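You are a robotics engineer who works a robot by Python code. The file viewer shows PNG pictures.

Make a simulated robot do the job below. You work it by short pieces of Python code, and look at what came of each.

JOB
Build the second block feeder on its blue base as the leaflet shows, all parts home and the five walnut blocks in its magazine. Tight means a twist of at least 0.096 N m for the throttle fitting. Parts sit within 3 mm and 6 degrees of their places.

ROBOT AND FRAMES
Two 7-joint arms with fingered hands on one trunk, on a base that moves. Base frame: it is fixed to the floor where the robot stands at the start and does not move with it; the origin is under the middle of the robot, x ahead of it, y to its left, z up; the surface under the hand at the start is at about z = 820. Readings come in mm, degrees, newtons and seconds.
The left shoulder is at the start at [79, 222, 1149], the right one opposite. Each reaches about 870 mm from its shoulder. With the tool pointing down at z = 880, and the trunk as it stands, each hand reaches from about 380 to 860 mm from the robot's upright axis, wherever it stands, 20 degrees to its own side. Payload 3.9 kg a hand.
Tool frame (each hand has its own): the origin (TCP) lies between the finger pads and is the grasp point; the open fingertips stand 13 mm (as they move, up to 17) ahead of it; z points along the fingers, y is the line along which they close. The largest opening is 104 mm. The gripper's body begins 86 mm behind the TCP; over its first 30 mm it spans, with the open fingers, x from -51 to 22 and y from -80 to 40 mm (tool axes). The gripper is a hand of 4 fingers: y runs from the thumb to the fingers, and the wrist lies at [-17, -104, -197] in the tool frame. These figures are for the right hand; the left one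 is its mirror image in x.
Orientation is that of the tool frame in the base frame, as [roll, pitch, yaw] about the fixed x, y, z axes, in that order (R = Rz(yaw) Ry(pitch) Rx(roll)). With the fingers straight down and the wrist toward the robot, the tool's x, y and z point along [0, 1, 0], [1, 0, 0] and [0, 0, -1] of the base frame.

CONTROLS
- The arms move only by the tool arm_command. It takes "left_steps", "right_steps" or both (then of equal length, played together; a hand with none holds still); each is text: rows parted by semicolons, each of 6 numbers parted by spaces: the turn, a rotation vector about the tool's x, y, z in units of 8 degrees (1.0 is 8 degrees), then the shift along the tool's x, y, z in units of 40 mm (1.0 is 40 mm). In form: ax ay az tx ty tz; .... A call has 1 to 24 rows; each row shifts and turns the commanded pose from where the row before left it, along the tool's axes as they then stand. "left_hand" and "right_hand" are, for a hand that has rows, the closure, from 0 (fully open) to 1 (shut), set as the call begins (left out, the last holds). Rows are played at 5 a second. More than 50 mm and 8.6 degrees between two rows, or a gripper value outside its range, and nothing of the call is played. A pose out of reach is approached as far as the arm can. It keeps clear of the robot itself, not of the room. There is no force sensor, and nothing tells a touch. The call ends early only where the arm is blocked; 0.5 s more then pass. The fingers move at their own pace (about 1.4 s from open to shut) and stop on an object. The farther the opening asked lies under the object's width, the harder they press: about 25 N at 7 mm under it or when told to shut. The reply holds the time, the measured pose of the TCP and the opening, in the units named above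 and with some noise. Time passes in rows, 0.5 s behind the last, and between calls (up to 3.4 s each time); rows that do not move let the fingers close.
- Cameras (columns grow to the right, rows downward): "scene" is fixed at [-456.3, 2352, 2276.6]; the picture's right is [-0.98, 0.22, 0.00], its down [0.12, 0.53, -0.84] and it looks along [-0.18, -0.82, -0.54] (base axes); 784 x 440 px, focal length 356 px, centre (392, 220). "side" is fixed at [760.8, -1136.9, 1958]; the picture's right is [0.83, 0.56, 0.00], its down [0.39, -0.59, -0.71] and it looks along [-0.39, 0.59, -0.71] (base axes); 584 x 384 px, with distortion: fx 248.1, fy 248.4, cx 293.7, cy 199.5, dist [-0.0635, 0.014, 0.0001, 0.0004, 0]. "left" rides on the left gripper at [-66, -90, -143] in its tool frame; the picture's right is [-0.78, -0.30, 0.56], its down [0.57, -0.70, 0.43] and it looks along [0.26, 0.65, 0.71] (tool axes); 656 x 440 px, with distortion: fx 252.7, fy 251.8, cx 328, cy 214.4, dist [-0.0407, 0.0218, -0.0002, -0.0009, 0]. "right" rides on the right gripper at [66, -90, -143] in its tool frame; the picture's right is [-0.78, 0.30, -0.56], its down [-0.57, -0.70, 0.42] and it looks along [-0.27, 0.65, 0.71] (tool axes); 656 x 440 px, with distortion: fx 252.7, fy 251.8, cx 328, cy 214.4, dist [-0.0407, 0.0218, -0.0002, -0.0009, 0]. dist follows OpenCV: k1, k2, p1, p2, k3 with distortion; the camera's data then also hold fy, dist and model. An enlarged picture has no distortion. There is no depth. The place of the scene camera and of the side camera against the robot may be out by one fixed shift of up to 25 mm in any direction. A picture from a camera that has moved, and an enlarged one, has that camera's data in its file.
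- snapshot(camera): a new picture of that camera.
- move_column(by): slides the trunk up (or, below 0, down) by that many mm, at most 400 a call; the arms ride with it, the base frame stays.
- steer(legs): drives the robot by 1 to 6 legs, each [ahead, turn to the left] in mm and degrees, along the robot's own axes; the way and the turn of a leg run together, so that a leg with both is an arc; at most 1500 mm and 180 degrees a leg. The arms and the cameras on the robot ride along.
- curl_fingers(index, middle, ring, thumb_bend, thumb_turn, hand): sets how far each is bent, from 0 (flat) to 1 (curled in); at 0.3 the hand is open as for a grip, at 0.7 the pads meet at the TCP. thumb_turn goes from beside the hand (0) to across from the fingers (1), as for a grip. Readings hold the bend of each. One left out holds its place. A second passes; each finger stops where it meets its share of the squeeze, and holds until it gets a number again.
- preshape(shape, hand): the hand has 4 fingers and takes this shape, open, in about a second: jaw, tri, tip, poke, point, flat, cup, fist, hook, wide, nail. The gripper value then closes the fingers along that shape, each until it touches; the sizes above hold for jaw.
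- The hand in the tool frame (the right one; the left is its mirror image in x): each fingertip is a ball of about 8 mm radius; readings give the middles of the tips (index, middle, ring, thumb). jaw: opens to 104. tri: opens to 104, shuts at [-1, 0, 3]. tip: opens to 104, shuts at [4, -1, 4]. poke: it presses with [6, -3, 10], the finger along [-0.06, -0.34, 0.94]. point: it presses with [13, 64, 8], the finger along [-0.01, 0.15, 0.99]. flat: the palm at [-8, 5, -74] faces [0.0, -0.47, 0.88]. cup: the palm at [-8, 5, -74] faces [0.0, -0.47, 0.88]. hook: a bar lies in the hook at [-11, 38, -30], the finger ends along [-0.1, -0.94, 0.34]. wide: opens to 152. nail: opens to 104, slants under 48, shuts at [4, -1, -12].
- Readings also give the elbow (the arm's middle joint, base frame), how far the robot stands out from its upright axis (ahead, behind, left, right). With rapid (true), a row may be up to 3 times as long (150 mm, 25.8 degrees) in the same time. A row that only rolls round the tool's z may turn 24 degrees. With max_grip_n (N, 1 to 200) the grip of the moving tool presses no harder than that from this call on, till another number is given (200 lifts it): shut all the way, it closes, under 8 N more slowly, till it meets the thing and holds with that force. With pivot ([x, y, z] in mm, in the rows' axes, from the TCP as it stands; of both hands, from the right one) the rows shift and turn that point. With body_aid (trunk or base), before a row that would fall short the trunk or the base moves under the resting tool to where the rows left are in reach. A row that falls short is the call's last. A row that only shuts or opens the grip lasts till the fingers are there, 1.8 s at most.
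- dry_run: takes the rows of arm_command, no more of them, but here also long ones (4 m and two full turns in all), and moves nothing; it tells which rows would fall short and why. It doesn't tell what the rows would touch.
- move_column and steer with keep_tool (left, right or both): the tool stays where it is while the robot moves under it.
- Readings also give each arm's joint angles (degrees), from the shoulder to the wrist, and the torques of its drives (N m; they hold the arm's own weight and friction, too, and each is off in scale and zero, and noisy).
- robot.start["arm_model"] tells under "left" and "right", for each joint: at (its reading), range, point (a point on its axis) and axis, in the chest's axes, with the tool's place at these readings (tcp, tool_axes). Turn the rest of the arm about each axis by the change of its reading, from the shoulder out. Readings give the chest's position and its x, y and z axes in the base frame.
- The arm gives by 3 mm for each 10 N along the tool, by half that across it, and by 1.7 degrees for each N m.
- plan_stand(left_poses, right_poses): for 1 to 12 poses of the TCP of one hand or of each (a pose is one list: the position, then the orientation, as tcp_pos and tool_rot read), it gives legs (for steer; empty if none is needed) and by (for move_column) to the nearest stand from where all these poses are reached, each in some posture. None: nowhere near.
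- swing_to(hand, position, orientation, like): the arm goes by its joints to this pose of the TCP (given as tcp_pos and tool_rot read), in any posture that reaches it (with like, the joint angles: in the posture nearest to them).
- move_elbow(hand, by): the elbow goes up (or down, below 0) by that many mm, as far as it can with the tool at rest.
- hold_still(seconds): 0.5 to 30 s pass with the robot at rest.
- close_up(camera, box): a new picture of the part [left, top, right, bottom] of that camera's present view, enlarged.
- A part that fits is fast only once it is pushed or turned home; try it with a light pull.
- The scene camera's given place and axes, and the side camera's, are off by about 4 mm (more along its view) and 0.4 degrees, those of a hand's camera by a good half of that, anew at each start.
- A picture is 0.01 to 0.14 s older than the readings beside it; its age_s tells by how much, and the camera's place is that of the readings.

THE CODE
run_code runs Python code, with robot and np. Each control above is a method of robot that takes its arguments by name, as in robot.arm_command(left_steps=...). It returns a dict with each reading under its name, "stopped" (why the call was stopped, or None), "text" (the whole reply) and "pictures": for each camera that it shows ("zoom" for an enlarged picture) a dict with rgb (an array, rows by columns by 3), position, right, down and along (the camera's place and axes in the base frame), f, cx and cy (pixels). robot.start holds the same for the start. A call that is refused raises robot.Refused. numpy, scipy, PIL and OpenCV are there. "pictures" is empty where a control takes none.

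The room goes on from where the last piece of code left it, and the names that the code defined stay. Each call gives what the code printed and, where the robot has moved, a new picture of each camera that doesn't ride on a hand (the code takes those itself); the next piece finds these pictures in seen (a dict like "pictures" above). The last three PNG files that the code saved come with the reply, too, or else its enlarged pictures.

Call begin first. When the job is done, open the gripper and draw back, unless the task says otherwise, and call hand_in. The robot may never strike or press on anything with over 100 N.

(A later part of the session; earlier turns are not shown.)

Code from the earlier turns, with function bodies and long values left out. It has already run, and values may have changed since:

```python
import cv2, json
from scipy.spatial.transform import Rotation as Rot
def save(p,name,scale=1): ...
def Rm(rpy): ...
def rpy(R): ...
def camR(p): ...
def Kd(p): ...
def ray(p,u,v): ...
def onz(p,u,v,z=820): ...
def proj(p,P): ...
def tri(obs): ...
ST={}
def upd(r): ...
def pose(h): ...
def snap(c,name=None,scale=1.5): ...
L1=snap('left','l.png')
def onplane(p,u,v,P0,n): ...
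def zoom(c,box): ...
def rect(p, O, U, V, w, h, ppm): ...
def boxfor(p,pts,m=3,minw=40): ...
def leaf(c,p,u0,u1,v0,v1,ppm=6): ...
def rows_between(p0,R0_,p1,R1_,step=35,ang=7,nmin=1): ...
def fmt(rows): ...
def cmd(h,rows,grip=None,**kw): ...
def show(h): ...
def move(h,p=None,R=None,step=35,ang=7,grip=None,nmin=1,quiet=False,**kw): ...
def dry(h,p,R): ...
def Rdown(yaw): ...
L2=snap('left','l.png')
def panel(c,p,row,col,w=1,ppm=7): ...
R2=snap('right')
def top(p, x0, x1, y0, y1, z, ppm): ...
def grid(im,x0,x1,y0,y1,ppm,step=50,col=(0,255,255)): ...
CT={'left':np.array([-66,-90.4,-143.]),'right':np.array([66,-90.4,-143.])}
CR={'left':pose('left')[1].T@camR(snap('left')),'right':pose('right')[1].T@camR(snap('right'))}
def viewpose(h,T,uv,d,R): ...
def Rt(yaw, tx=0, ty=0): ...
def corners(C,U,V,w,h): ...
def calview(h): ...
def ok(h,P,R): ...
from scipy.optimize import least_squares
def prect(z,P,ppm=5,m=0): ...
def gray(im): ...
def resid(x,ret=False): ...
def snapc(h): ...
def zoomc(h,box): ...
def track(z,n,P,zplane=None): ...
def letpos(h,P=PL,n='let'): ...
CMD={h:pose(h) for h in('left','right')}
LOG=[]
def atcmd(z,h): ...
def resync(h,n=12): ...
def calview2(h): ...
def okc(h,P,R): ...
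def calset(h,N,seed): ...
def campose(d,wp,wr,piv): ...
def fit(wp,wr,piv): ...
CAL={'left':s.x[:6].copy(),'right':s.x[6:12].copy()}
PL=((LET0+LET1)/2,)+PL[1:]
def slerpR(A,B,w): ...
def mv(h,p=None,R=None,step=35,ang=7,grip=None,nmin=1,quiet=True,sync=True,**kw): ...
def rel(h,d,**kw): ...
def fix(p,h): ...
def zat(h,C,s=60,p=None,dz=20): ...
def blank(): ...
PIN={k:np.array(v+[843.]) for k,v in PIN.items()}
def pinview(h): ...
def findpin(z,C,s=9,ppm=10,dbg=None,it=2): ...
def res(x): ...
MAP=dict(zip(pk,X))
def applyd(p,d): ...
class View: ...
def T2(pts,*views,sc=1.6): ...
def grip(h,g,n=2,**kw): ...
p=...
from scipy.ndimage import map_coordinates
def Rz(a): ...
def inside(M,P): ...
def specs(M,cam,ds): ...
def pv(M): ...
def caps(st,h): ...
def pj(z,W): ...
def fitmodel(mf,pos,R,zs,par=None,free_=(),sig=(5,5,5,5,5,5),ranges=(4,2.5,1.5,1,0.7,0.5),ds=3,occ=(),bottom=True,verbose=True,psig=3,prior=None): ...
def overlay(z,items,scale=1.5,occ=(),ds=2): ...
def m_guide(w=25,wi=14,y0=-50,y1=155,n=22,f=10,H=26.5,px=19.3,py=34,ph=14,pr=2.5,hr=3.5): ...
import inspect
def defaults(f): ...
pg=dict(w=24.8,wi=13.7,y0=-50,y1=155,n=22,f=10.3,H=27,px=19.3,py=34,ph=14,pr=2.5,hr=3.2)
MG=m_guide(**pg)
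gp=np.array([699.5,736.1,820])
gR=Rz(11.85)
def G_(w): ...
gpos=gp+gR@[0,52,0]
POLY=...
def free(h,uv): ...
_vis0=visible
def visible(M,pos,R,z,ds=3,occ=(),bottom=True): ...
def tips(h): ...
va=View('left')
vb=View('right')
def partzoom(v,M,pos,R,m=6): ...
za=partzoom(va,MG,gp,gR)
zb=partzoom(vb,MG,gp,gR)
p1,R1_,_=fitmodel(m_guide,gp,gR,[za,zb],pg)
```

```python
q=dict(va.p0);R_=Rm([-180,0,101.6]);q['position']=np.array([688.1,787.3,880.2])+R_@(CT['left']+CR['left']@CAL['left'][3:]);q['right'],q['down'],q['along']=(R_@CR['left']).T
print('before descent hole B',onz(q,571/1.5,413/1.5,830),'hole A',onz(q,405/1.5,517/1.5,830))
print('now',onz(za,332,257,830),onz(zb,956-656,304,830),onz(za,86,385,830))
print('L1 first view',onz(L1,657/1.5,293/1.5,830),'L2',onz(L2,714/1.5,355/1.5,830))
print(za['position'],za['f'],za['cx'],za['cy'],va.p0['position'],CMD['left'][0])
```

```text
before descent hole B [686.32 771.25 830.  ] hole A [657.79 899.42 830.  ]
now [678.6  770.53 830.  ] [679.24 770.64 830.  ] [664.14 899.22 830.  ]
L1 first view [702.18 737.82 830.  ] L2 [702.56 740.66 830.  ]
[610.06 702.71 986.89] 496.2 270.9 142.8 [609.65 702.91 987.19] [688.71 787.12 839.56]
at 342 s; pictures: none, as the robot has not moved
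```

```python
print('t=323 hole B',onz(p,363,217,830),p['position'])
sv=[grid(top(v,600,800,450,950,830,2),600,800,450,950,2) for v in(R2,p,vb.p)]
save(np.vstack(sv),'a.png')
print(ST['robot x, y, heading'],ST['chest position'],ST['left_elbow'],ST['right_elbow'])
```

```text
t=323 hole B [698.04 741.55 830.  ] [ 489.65  888.93 1157.4 ]
[14.5, 521.7, -1.5] [16.1, 519.4, 1152.9] [320.9, 928.4, 1225.9] [353.6, 283.1, 1314.1]
at 342 s; pictures: a.png
```

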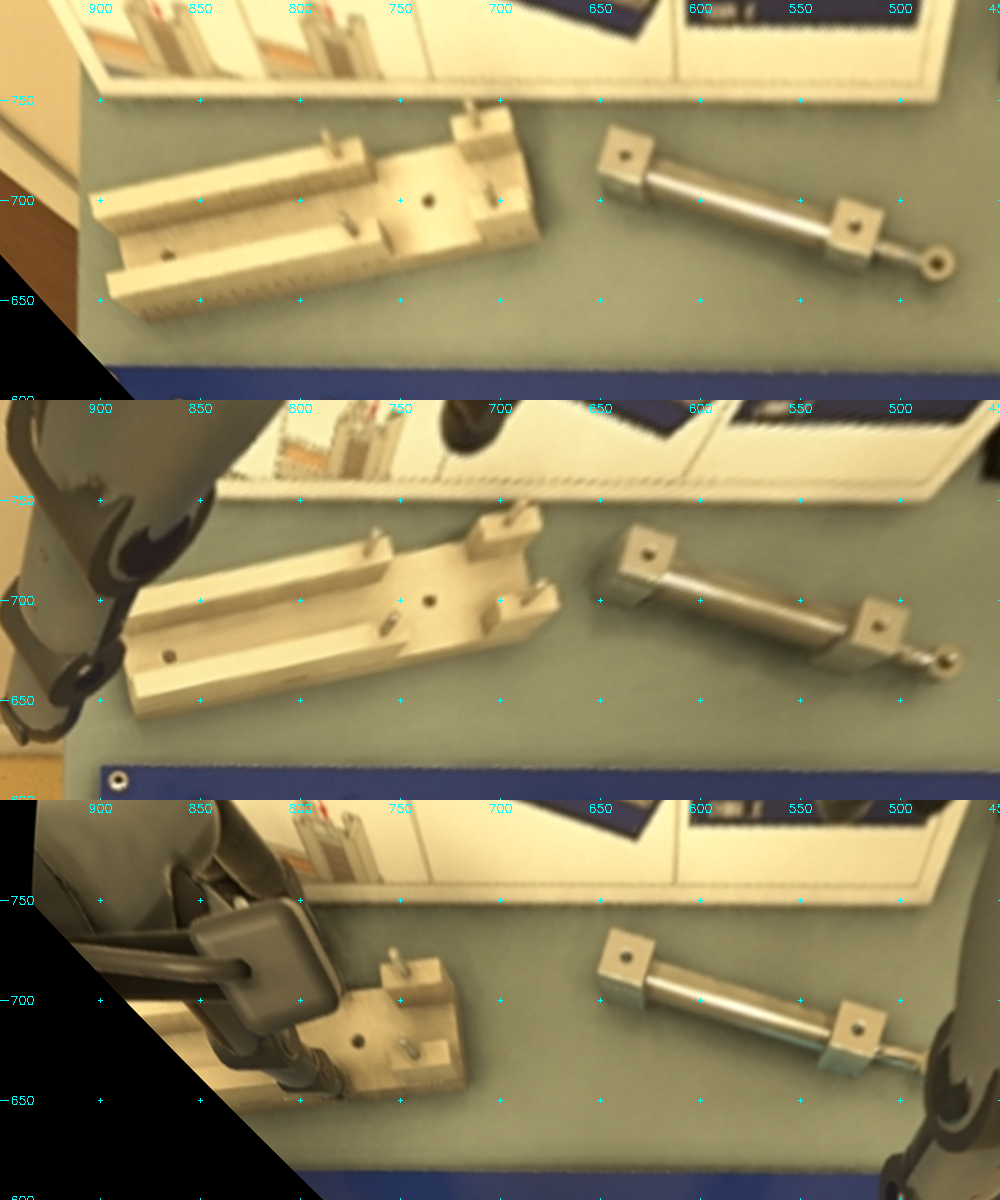

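```python
grip('left',G_(74),2)
mv('left',gpos+[0,0,70],step=15)
va=View('left');vb=View('right')
gp=np.array([679.,770.6,820]);gR=Rz(6.6)
za=partzoom(va,MG,gp,gR);zb=partzoom(vb,MG,gp,gR)
p1,R1_,_=fitmodel(m_guide,gp,gR,[za,zb],pg,sig=(5,5,1,.5,.5,5))
save(np.hstack([overlay(z,[(MG,p1,R1_)],1.0,ds=4) for z in(za,zb)]),'a.png')
```

```text
left no landmarks
right loc ['gA', 'gB', 'tB'] [ 0.05  0.   -0.05  0.03 -0.57 -0.38] rms 0.05
fit [684.08 772.31 818.17] rpy [-0.19 -0.87  6.85] n 547 in 0.62 sd [0.11 0.12 0.21 0.15 0.17 0.06] {}
at 350 s; pictures: scene, side, a.png
```

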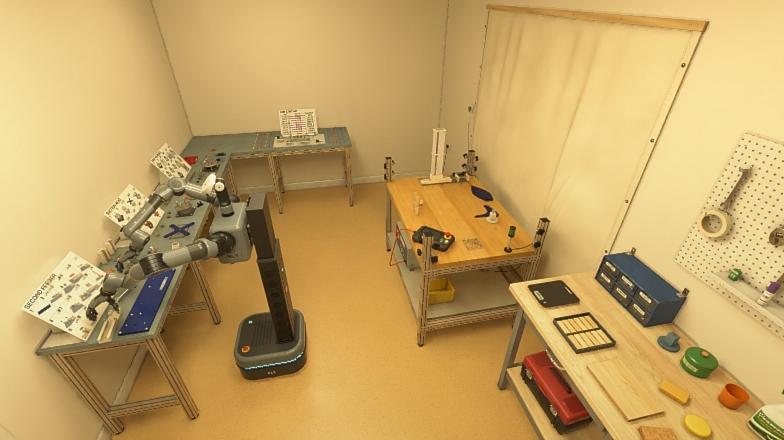

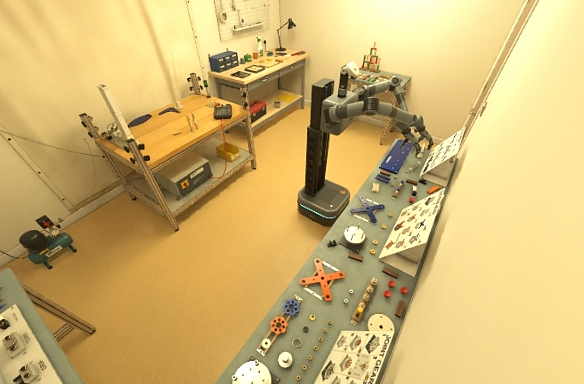

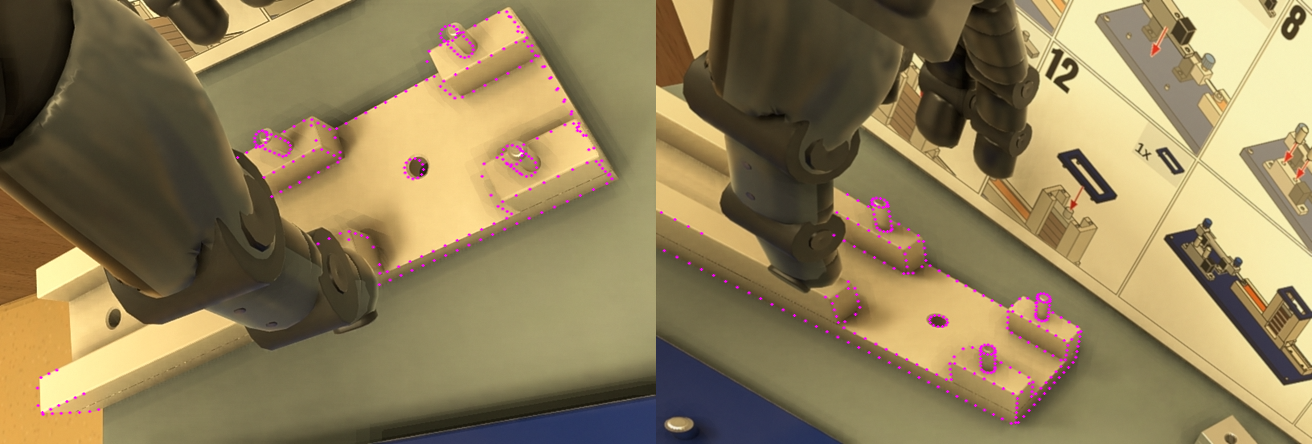

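```python
gp=np.array([683.5,772.3,820]);gR=Rz(6.85)
gpos=gp+gR@[0,55,0]
mv('left',gpos+[0,0,65],Rt(96.85),grip=G_(70))
mv('left',gpos+[0,0,19.5],step=10)
grip('left',G_(40),3);tips('left');show('left')
T0=(pose('left'),gp,gR)
mv('left',gpos+[0,0,60],step=10,quiet=False);tips('left')
def held(h):  # world pose of the held part from the in-hand transform
    p,R=CMD[h];return p+R@INH[h][0],R@INH[h][1]
def setheld(h,pos,Rp):
    p,R=CMD[h];INH[h]=(R.T@(pos-p),R.T@Rp)
INH={}
setheld('left',gp+[0,0,40.5],gR)
va=View('left');vb=View('right')
hp,hR=held('left')
za=partzoom(va,MG,hp,hR);zb=partzoom(vb,MG,hp,hR)
p1,R1_,_=fitmodel(m_guide,hp,hR,[za],pg);p2,R2_,_=fitmodel(m_guide,hp,hR,[zb],pg)
save(np.hstack([overlay(za,[(MG,p1,R1_)],1.0,ds=4),overlay(zb,[(MG,p2,R2_)],1.0,ds=4)]),'a.png')
```

```text
left w 41.9 [[-9.2, 29.8, 3.2], [10.2, 29.5, 4.2], [32.1, 29.4, 0.3], [0.3, -33.5, 1.8]] tq [16.18, 3.72, 7.22, -2.22, -0.77, 0.14, 0.15]
left [676.8, 827.6, 839.0] [179.9, -0.1, 96.8] w 41.9 q [88.8, 73.7, -119.8, 99.3, 46.8, -31.1, 85.8] t 357.0
left cmd [676.94 826.91 880.  ] err [-0.34  0.79 -0.2 ] [ 0.09 -0.07 -0.04] w 42.6
left w 42.6 [[-9.2, 29.8, 3.2], [10.2, 29.5, 4.2], [31.2, 28.8, 0.6], [0.3, -33.5, 1.8]] tq [16.83, 2.85, 8.18, -3.0, -0.97, 0.15, 0.19]
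left loc ['cAo', 'cBo'] [ 0.01 -0.02 -0.03  0.46  0.41 -0.28] rms 0.02
right loc ['gA', 'gB', 'tB'] [ 0.02  0.03  0.04 -0.32 -1.08 -0.19] rms 0.05
fit [682.87 772.11 857.44] rpy [ 0.85 -0.15  7.82] n 411 in 0.76 sd [0.11 0.07 0.18 0.12 0.16 0.06] {}
fit [683.43 772.94 855.89] rpy [ 0.87 -0.12  7.77] n 410 in 0.74 sd [0.16 0.15 0.23 0.14 0.16 0.09] {}
at 363 s; pictures: scene, side, a.png
```

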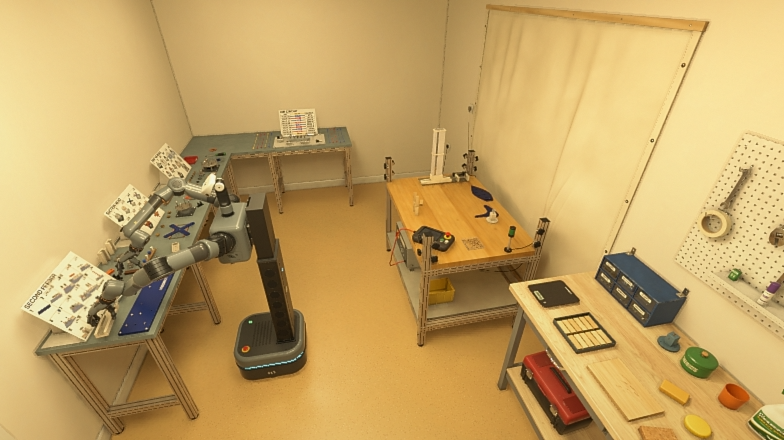

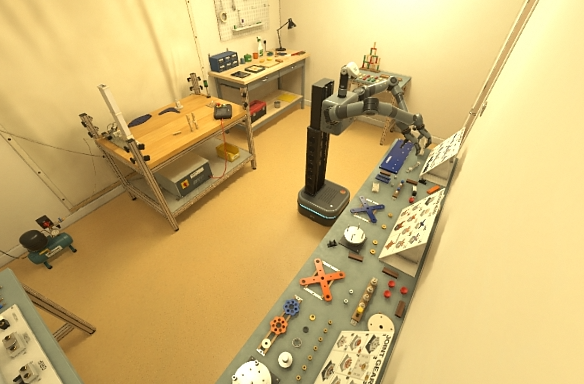

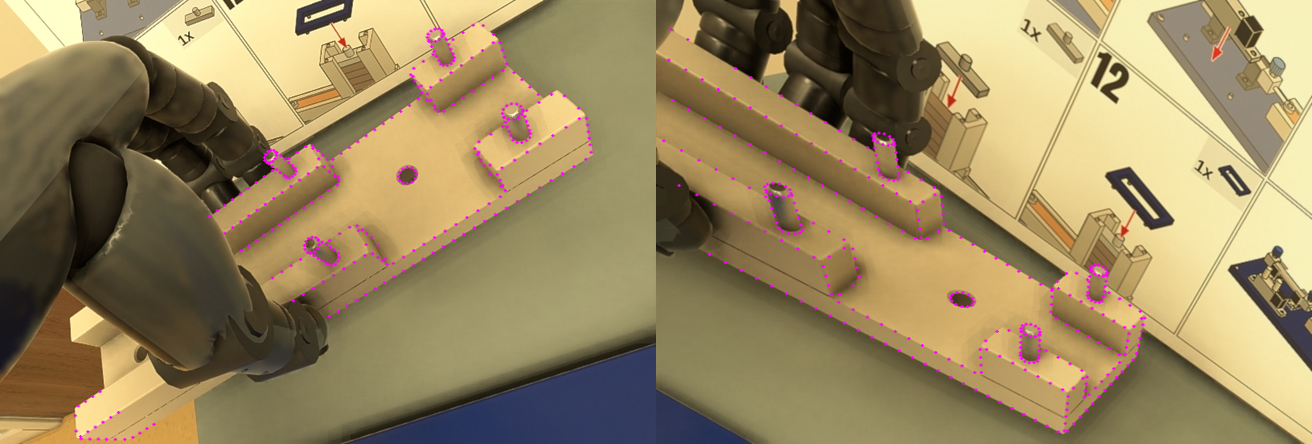

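```python
setheld('left',(p1+p2)/2,R1_)
BR_=Rz(-0.51)
def bz(y): return 836.5+(546-y)*0.0010
def putheld(h,pos,Rp,**kw):
    R=Rp@INH[h][1].T;return mv(h,np.array(pos)-R@INH[h][0],R,**kw)
def measure(h,mf,par,cams=('left','right'),occ=(),sig=(4,4,4,3,3,3),ranges=(3,2,1.3,.9,.6,.5),m=6,scale=1.0,ds=3,pos=None,single=False):
    M=mf(**par);hp,hR=held(h) if pos is None else pos
    vs=[View(c) for c in cams];zs=[partzoom(v,M,hp,hR,m) for v in vs]
    p,R,_=fitmodel(mf,hp,hR,zs,par,sig=sig,ranges=ranges,occ=occ,ds=ds)
    if single:
        for z in zs: fitmodel(mf,p,R,[z],par,sig=sig,ranges=ranges[2:],occ=occ,ds=ds)
    save(np.hstack([overlay(z,[(M,p,R)],scale,ds=4,occ=occ) for z in zs]),'a.png')
    measure.zs=zs;measure.vs=vs
    if pos is None: setheld(h,p,R)
    return p,R
def errs(p,R,tp,tR,feats):
    print('rot err',np.degrees(Rot.from_matrix(R@tR.T).as_rotvec()),'feature errs',[(p+R@np.array(f,float))-(tp+tR@np.array(f,float)) for f in feats])
tgp=np.r_[MAP['gB'][:2],bz(570)]
mv('right',[570,340,980],Rt(90))
putheld('left',[660,760,885],Rz(3))
putheld('left',tgp+[0,0,45],BR_);putheld('left',tgp+[0,0,14],BR_,step=12)
HID={'gA','gB'}
p,R=measure('left',m_guide,pg,single=True);errs(p,R,tgp,BR_,[(0,0,0),(0,132.5,0)])
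```

```text
left loc ['cAi', 'cBo', 'cBi', 'tB', 'L0', 'L1'] [ 0.04 -0.01 -0.01  0.32  0.8   0.1 ] rms 0.07
right loc ['tA', 'tB'] [-0.04  0.02 -0.02 -0.43 -1.51  0.52] rms 0.06
fit [567.94 569.78 853.14] rpy [-0.66  0.17 -0.88] n 657 in 0.68 sd [0.07 0.06 0.11 0.1  0.13 0.04] {}
fit [568.26 569.87 852.47] rpy [-0.23  0.13 -0.69] n 417 in 0.75 sd [0.11 0.06 0.17 0.11 0.16 0.06] {}
fit [568.   570.06 852.77] rpy [-0.84  0.54 -1.05] n 243 in 0.67 sd [0.19 0.27 0.46 0.24 0.23 0.08] {}
rot err [-0.66  0.18 -0.37] feature errs [array([-1.39, -0.83, 16.66]), array([-0.53, -0.85, 15.12])]
at 378 s; pictures: scene, side, a.png
```

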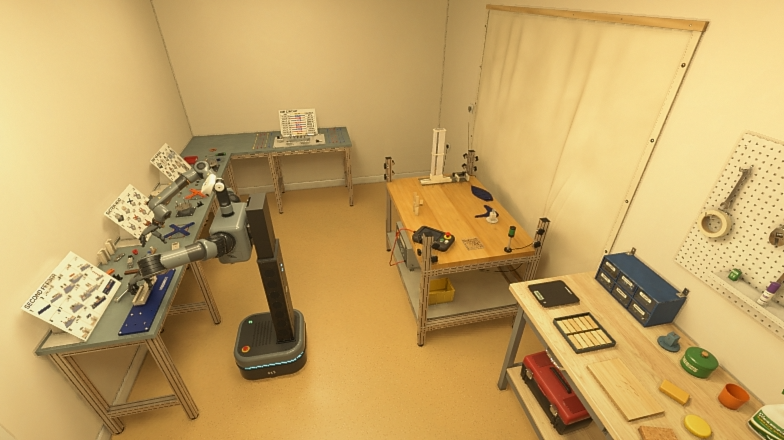

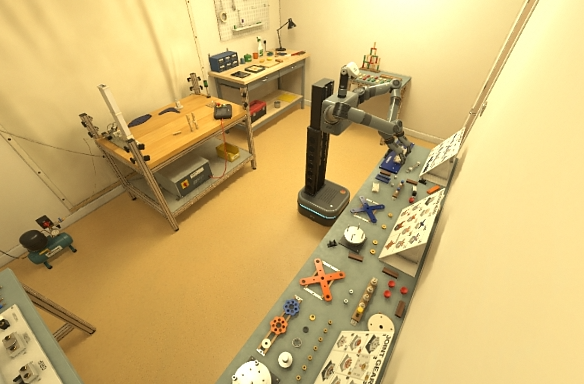

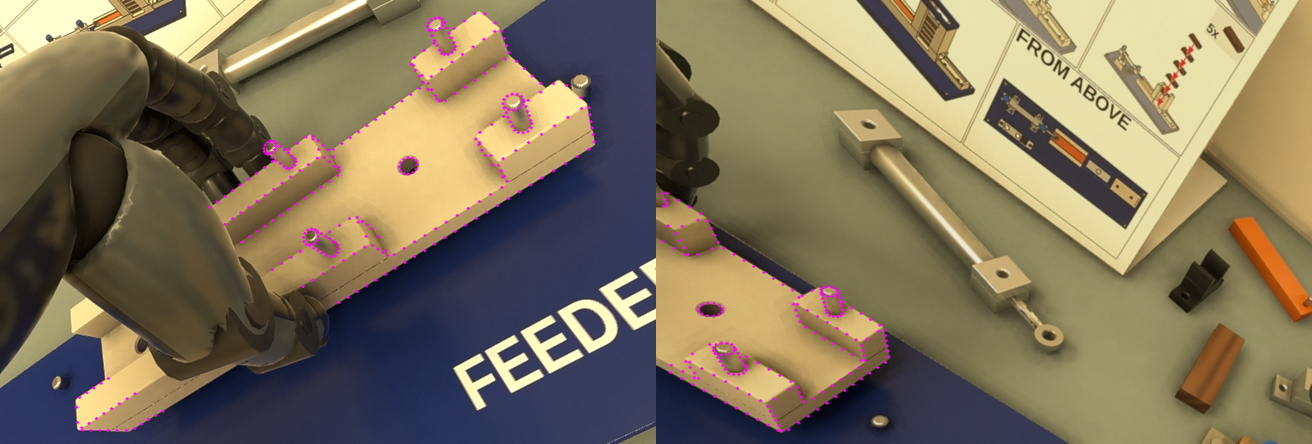

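```python
AM=robot.start['arm_model']
def fk(h,q,st=None):
    st=st or ST;m=AM[h];T=np.eye(4);pts=[];axs=[]
    for i in range(7):
        a=np.array(m['axis'][i]);a/=np.linalg.norm(a);c=np.array(m['point'][i])
        pts.append(T[:3,:3]@c+T[:3,3]);axs.append(T[:3,:3]@a)
        Ri=Rot.from_rotvec(a*np.radians(q[i]-m['at'][i])).as_matrix();Ti=np.eye(4);Ti[:3,:3]=Ri;Ti[:3,3]=c-Ri@c;T=T@Ti
    C=np.array(st['chest axes']).T;c0=np.array(st['chest position'])
    return c0+C@(T[:3,:3]@m['tcp']+T[:3,3]),np.array(pts)@C.T+c0,np.array(axs)@C.T
def jac(h):
    p,pts,axs=fk(h,ST[h+'_joint angles']);return np.c_[np.cross(axs,(p-pts)/1000),axs]
def tq(h): return np.array(ST[h+'_joint torques'])
def force(h,t0):
    J=jac(h)[:,:3];w=1/np.array([.5,.5,.3,.3,.08,.08,.05]);F=np.linalg.lstsq(J*w[:,None],(tq(h)-t0)*w,rcond=None)[0]
    return F  # force that the hand exerts on the world
def descend(h,dz,n,flim=12,t0=None,verbose=True,d=(0,0,-1)):
    d=np.array(d,float)
    for i in range(n):
        rel(h,d*dz/n,sync=False,nmin=2)
        if t0 is None: t0=tq(h)
        F=force(h,t0)
        if verbose: print('  z %.1f'%CMD[h][0][2],'err',LOG[-1][1],'F',np.round(F,1),'w',ST[h+'_grip_width'])
        if F@d>flim: print('  force limit');break
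    return t0
print(fk('left',ST['left_joint angles'])[0],ST['left_tcp_pos'])
putheld('left',tgp+[0,0,9],BR_,step=4,sync=False)
p,R=measure('left',m_guide,pg,single=True);errs(p,R,tgp,BR_,[(0,0,0),(0,132.5,0)])
```

```text
[571.13 625.79 872.4 ] [572.4, 626.9, 872.3]
left loc ['cAi', 'cBo', 'cBi', 'tB'] [-0.06 -0.01  0.   -1.02  0.08  0.11] rms 0.08
right loc ['tA', 'tB'] [-0.04  0.02 -0.01 -0.5  -1.54  0.68] rms 0.07
fit [570.32 570.94 844.31] rpy [ 0.6  -0.41 -0.03] n 583 in 0.52 sd [0.09 0.08 0.13 0.11 0.16 0.05] {}
fit [569.06 570.61 845.54] rpy [-0.13  0.56 -0.55] n 412 in 0.71 sd [0.11 0.06 0.18 0.11 0.16 0.06] {}
fit [569.71 570.15 846.4 ] rpy [-1.06  0.73  0.02] n 256 in 0.63 sd [0.17 0.25 0.46 0.23 0.21 0.07] {}
rot err [ 0.6  -0.42  0.48] feature errs [array([0.99, 0.33, 7.83]), array([-0.13,  0.33,  9.22])]
at 385 s; pictures: scene, side, a.png
```

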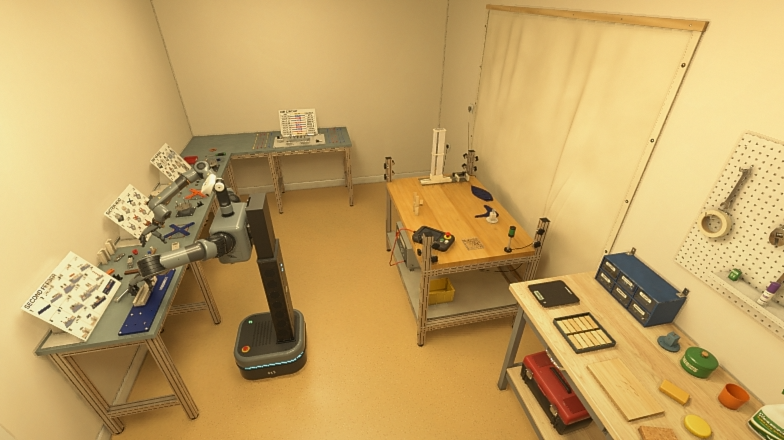

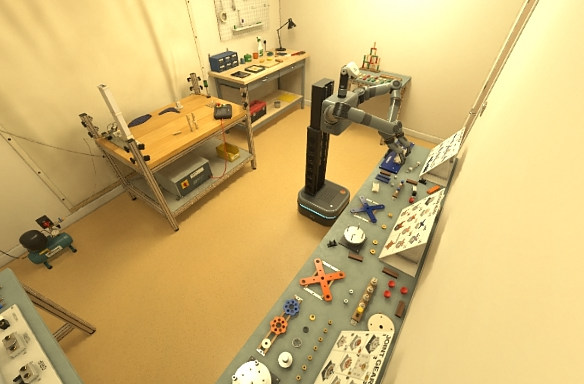

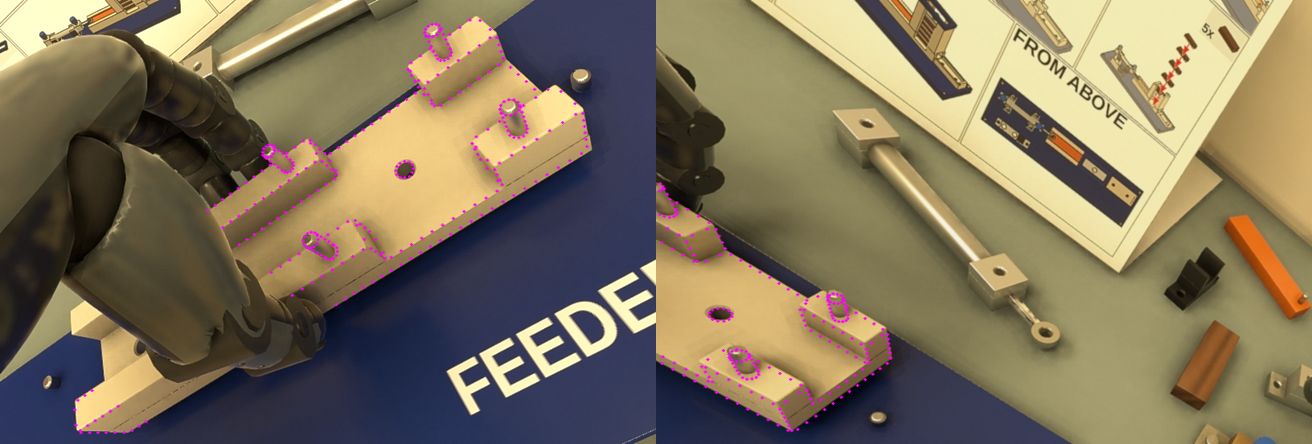

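```python
t0=descend('left',12,8,flim=12)
p,R=measure('left',m_guide,pg,cams=('left',),pos=(tgp+[0,0,2],BR_),scale=1.4);errs(p,R,tgp,BR_,[(0,0,0),(0,132.5,0)])
```

```text
z 864.4 err [-0.42  0.39  0.52] F [0. 0. 0.] w 43.6
  z 862.9 err [0.28 0.49 0.32] F [ 0.1 -0.3 -0.2] w 43.0
  z 861.4 err [-0.42  0.69 -0.08] F [ 0.2  0.  -0.5] w 42.8
  z 859.9 err [ 0.68 -0.51  1.42] F [ 1.5 -1.8 -1.5] w 42.9
  z 858.4 err [ 0.18 -0.11  1.42] F [ 0.7 -2.6 -1.1] w 42.7
  z 856.9 err [-0.32  0.39  0.02] F [-0.5 -0.1 -0.3] w 42.8
  z 855.4 err [-0.22  0.69  0.42] F [ 0.1 -0.2 -2.8] w 43.2
  z 853.9 err [-0.42  0.59  1.92] F [-0.5 -2.  -5.4] w 42.7
left loc ['cAi', 'cBo', 'cBi', 'tA', 'tB'] [ 0.07  0.01 -0.05 -1.96 -0.15  1.57] rms 0.08
fit [569.61 570.68 835.13] rpy [ 0.02 -0.47 -0.3 ] n 416 in 0.75 sd [0.11 0.05 0.17 0.1  0.15 0.05] {}
rot err [ 0.01 -0.47  0.21] feature errs [array([ 0.29,  0.08, -1.34]), array([-0.21,  0.08, -1.3 ])]
at 400 s; pictures: scene, side, a.png
```

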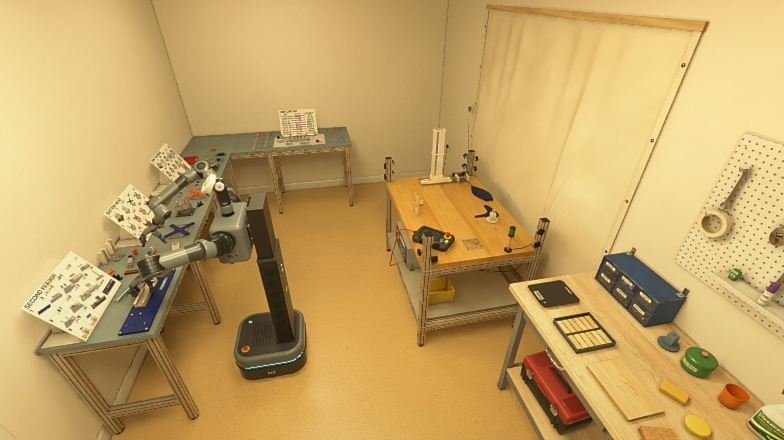

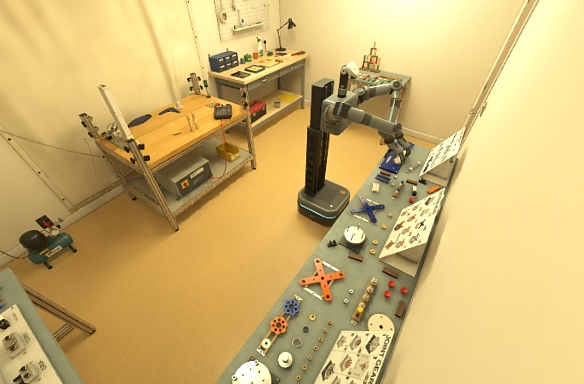

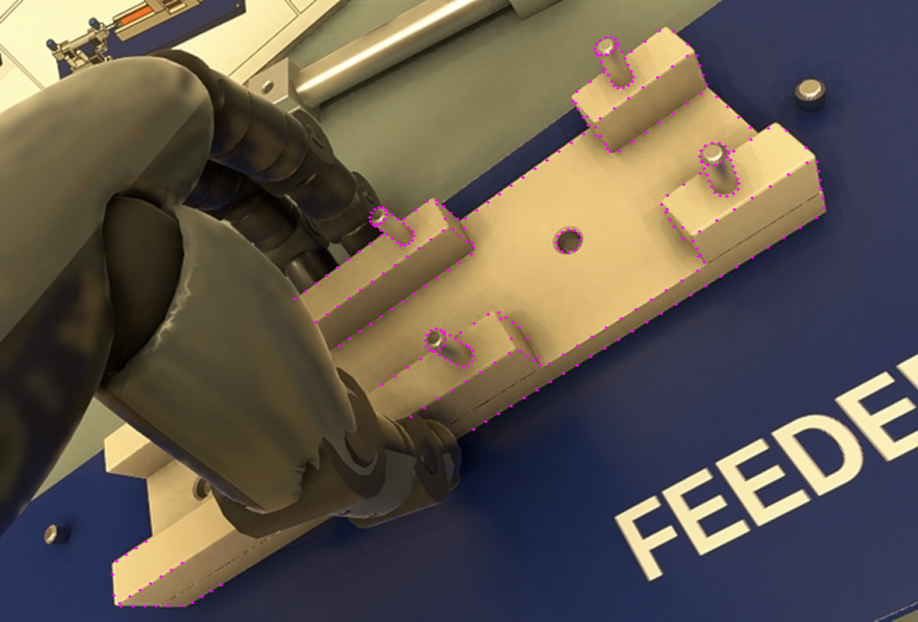

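```python
descend('left',4,3,flim=13,t0=t0)
rel('left',[0,0,5],sync=False)
grip('left',G_(68),2)
rel('left',[0,0,70],step=15)
mv('left',[560,760,1020],Rt(90))
p,R=measure('left',m_guide,pg,cams=('left',),pos=(tgp,BR_),scale=1.4);errs(p,R,tgp,BR_,[(0,0,0),(0,132.5,0)])
```

```text
z 852.5 err [-0.62  0.39  3.05] F [ 0.3 -0.5 -6.1] w 43.8
left cmd [572.22 626.51 851.22] err [-0.62  0.09  4.28] [-0.04  0.13  0.14] w 43.8
  z 851.2 err [-0.62  0.09  4.28] F [ 0.2 -2.6 -9.4] w 43.8
left cmd [572.22 626.51 849.88] err [-0.82  0.09  5.32] [-0.04  0.13  0.14] w 43.9
  z 849.9 err [-0.82  0.09  5.32] F [  0.6  -3.4 -10.6] w 43.9
left loc ['cBo', 'cBi', 'vA', 'vB', 'tA'] [ 0.1  -0.08  0.1   0.11  0.17  0.78] rms 0.06
fit [568.5  571.37 836.12] rpy [-0.12 -0.18 -0.18] n 595 in 0.69 sd [0.07 0.08 0.2  0.12 0.11 0.04] {}
rot err [-0.12 -0.18  0.33] feature errs [array([-0.82,  0.76, -0.36]), array([-1.59,  0.77, -0.63])]
at 415 s; pictures: scene, side, a.png
```

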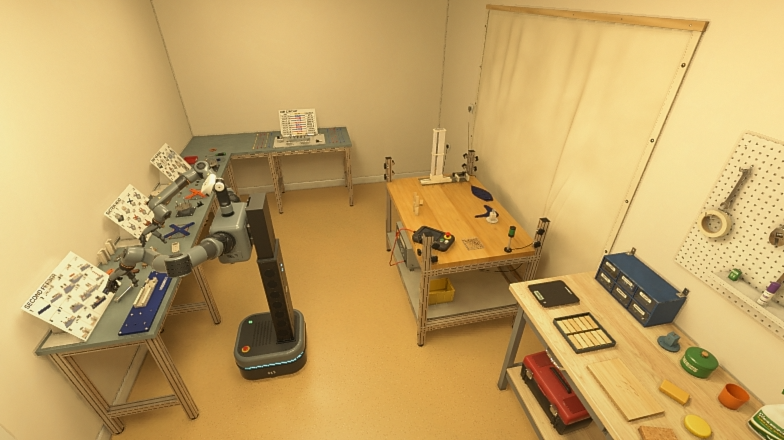

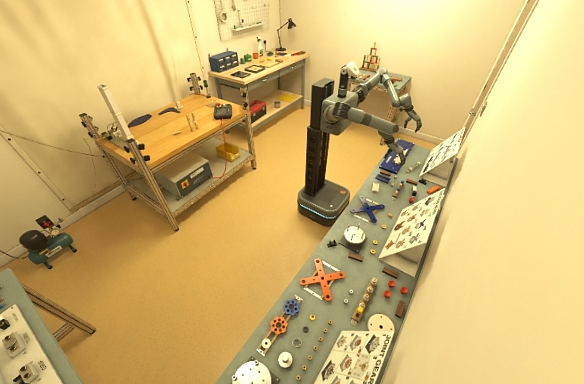

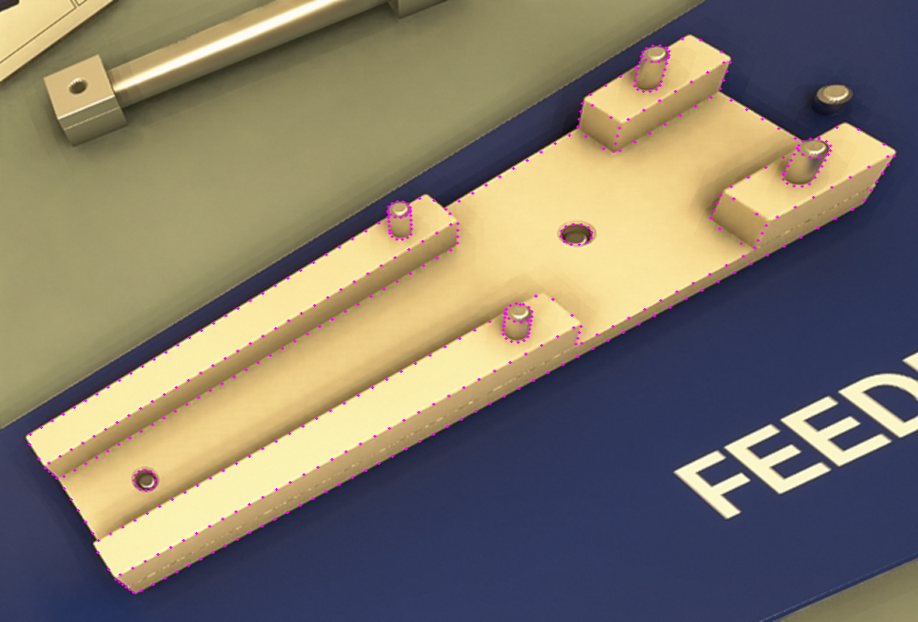

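```python
v=View('left',loc=False);C=MAP['cBo'];uv=proj(v.p,C)
for w in(110,160,220,320):
    z=v.box([uv[0]-w/2,uv[1]-w/3,uv[0]+w/2,uv[1]+w/3]);f=findpin(z,C);print(w,z['f'],proj(z,f[0]),(proj(z,f[0])-[z['cx'],z['cy']])/z['f']*252.7,(proj(z,f[0])+.5-[z['cx'],z['cy']])/z['f']*252.7)
GZ=[measure.zs[0]]
for h,P,R in[('left',[520,800,1080],Rt(90)),('left',[560,860,1000],Rt(55)),('right',[540,480,1060],Rt(90)),('right',[560,420,1000],Rt(110))]:
    mv(h,P,R);p,R=measure(h,m_guide,pg,cams=(h,),pos=(tgp,BR_));errs(p,R,tgp,BR_,[(0,0,0),(0,132.5,0)]);GZ.append(measure.zs[0])
p,R,pg2=fitmodel(m_guide,tgp,BR_,GZ,pg,list(pg),ranges=(1.5,1,.7,.5));errs(p,R,tgp,BR_,[(0,0,0),(0,132.5,0)])
for z in GZ: fitmodel(m_guide,p,R,[z],pg2,ranges=(1,.7,.5))
blank()
```

```text
110 1479.1 [332.15 229.46] [58.56 75.95] [58.64 76.04]
160 1018.7 [329.37 225.71] [58.54 75.96] [58.66 76.08]
220 739.5 [327.77 223.26] [58.46 75.92] [58.63 76.09]
320 507.9 [327.69 223.19] [58.41 75.92] [58.65 76.17]
left loc ['cAo', 'cAi', 'cBo', 'cBi', 'vA', 'vB', 'tA'] [ 0.09  0.09  0.02 -0.26 -0.98 -0.59] rms 0.07
fit [569.71 570.88 835.88] rpy [-0.4  -0.3  -0.38] n 627 in 0.77 sd [0.08 0.07 0.2  0.12 0.11 0.05] {}
rot err [-0.4  -0.3   0.13] feature errs [array([ 0.39,  0.28, -0.6 ]), array([ 0.1 ,  0.28, -1.53])]
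left loc ['cAo', 'cAi', 'cBo', 'cBi', 'vA', 'vB', 'tB', 'L0', 'L1'] [ 0.07 -0.05 -0.44  0.04  0.24 -0.8 ] rms 0.10
fit [567.99 568.93 835.35] rpy [ 0.08 -0.38 -0.8 ] n 621 in 0.71 sd [0.1  0.23 0.24 0.1  0.11 0.04] {}
rot err [ 0.08 -0.38 -0.29] feature errs [array([-1.33, -1.67, -1.13]), array([-0.66, -1.68, -0.93])]
right loc ['cBo', 'tA', 'tB', 'L0', 'L1'] [ 0.09 -0.02  0.02  0.3   0.4  -0.26] rms 0.12
fit [570.61 571.28 834.51] rpy [-0.16 -0.16 -0.41] n 597 in 0.70 sd [0.11 0.08 0.36 0.13 0.12 0.04] {}
rot err [-0.16 -0.16  0.1 ] feature errs [array([ 1.28,  0.68, -1.97]), array([ 1.06,  0.68, -2.33])]
right loc ['cBo', 'cBi', 'tA', 'tB', 'L0', 'L1'] [ 0.03  0.11  0.   -0.49 -0.11 -0.44] rms 0.04
fit [569.47 570.85 835.23] rpy [ 0.05 -0.21 -0.27] n 622 in 0.65 sd [0.12 0.14 0.33 0.1  0.12 0.04] {}
rot err [ 0.05 -0.21  0.24] feature errs [array([ 0.15,  0.24, -1.24]), array([-0.4 ,  0.25, -1.12])]
fit [569.88 570.83 835.36] rpy [-0.27 -0.31 -0.27] n 2379 in 0.45 sd [0.06 0.04 0.24 0.06 0.12 0.02] {'w': np.float64(25.0), 'wi': np.float64(13.5), 'y0': np.float64(-49.9), 'y1': np.float64(155.2), 'n': np.float64(22.3), 'f': np.float64(11.0), 'H': np.float64(27.1), 'px': np.float64(19.2), 'py': np.float64(33.9), 'ph': np.float64(13.9), 'pr': np.float64(2.5), 'hr': np.float64(3.1)}
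rot err [-0.28 -0.3   0.24] feature errs [array([ 0.55,  0.22, -1.12]), array([ 0.  ,  0.23, -1.75])]
fit [568.84 571.12 835.61] rpy [-0.21 -0.41 -0.22] n 584 in 0.89 sd [0.07 0.07 0.17 0.12 0.1  0.04] {}
fit [570.04 570.63 835.34] rpy [-0.52 -0.49 -0.45] n 618 in 0.89 sd [0.08 0.06 0.17 0.11 0.11 0.05] {}
fit [568.68 570.2  833.98] rpy [-0.25 -0.49 -0.91] n 504 in 0.74 sd [0.11 0.24 0.25 0.15 0.12 0.06] {}
fit [570.94 571.27 834.19] rpy [-0.21 -0.48 -0.42] n 590 in 0.88 sd [0.1  0.07 0.28 0.11 0.1  0.04] {}
fit [569.81 570.88 834.98] rpy [ 0.   -0.49 -0.28] n 619 in 0.83 sd [0.1  0.11 0.24 0.08 0.11 0.03] {}
at 442 s; pictures: scene, side, a.png, x.png
```

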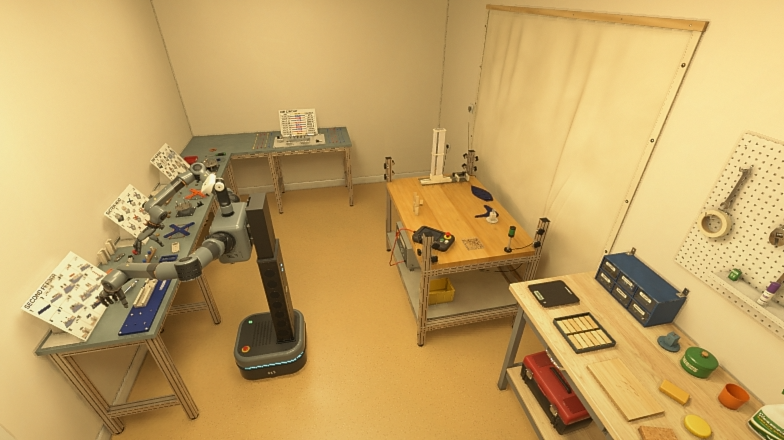

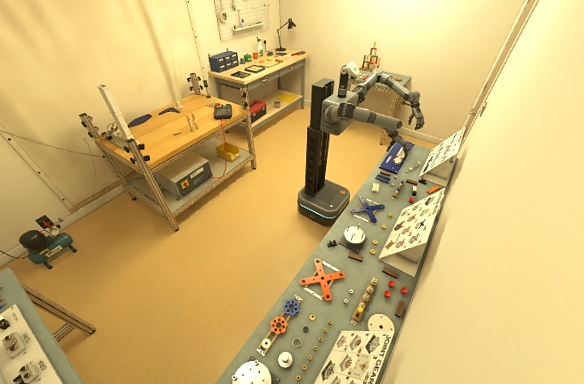

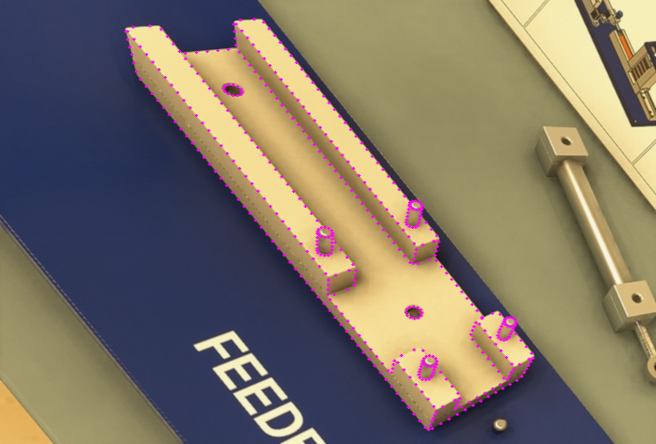

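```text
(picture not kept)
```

```python
mv('right',[540,480,1060],Rt(90))
for i in range(8):
    z=zat('right',MAP['tA'],20,None,6);f=findpin(z,MAP['tA'])
    print(z['raw']['position'],np.round(z['raw']['along'],4).tolist(),f[0],proj(z,f[0])-[z['cx'],z['cy']],z['f'])
v=View('right');z=partzoom(v,MG,tgp,BR_,30)
for k,C,r in v.obs:
    if k in PIN:
        f=findpin(z,C,s=9);print(k,None if f is None else f[0]-C)
print(track(z,'let',PL)[0]-[MAP['L0'],MAP['L1']],z['f'],z['rgb'].shape)
save(overlay(z,[(m_guide(**pg2),tgp,BR_)]+[([('c',0,0,3,-5.5,0)],MAP[k],np.eye(3)) for k in PIN],2,ds=4),'a.png')
```

```text
[ 448.5  548.1 1202.4] [0.6497, -0.2659, -0.7121] [568.18 504.68 842.26] [-1470.12  1077.6 ] 3841.2
[ 448.3  548.3 1202.3] [0.6498, -0.2657, -0.7121] [568.15 504.71 842.26] [-1467.49  1076.5 ] 3841.2
[ 448.4  548.3 1202.3] [0.6499, -0.2657, -0.7121] [568.19 504.75 842.26] [-1467.79  1076.84] 3841.2
[ 448.4  548.3 1202.3] [0.6499, -0.2657, -0.7121] [568.17 504.76 842.26] [-1467.96  1076.91] 3841.2
[ 448.4  548.3 1202.3] [0.6499, -0.2657, -0.7121] [568.19 504.75 842.26] [-1467.74  1076.81] 3841.2
[ 448.4  548.3 1202.3] [0.6499, -0.2657, -0.7121] [568.18 504.75 842.26] [-1467.82  1076.95] 3841.2
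[ 448.4  548.3 1202.3] [0.6499, -0.2657, -0.7121] [568.2  504.74 842.26] [-1467.98  1076.75] 3841.2
[ 448.4  548.3 1202.3] [0.6499, -0.2657, -0.7121] [568.22 504.76 842.26] [-1468.12  1076.84] 3841.2
right loc ['cBo', 'tA', 'tB', 'L0', 'L1'] [ 0.1  -0.03 -0.09 -0.05 -0.59  1.35] rms 0.09
cBo [0.07 0.22 0.  ]
tA [0.18 0.3  0.  ]
tB [0.16 0.27 0.  ]
[[-0.03  0.15 -0.12]
 [ 0.21  0.36 -0.14]] 575.2 (444, 656, 3)
at 455 s; pictures: scene, side, a.png
```

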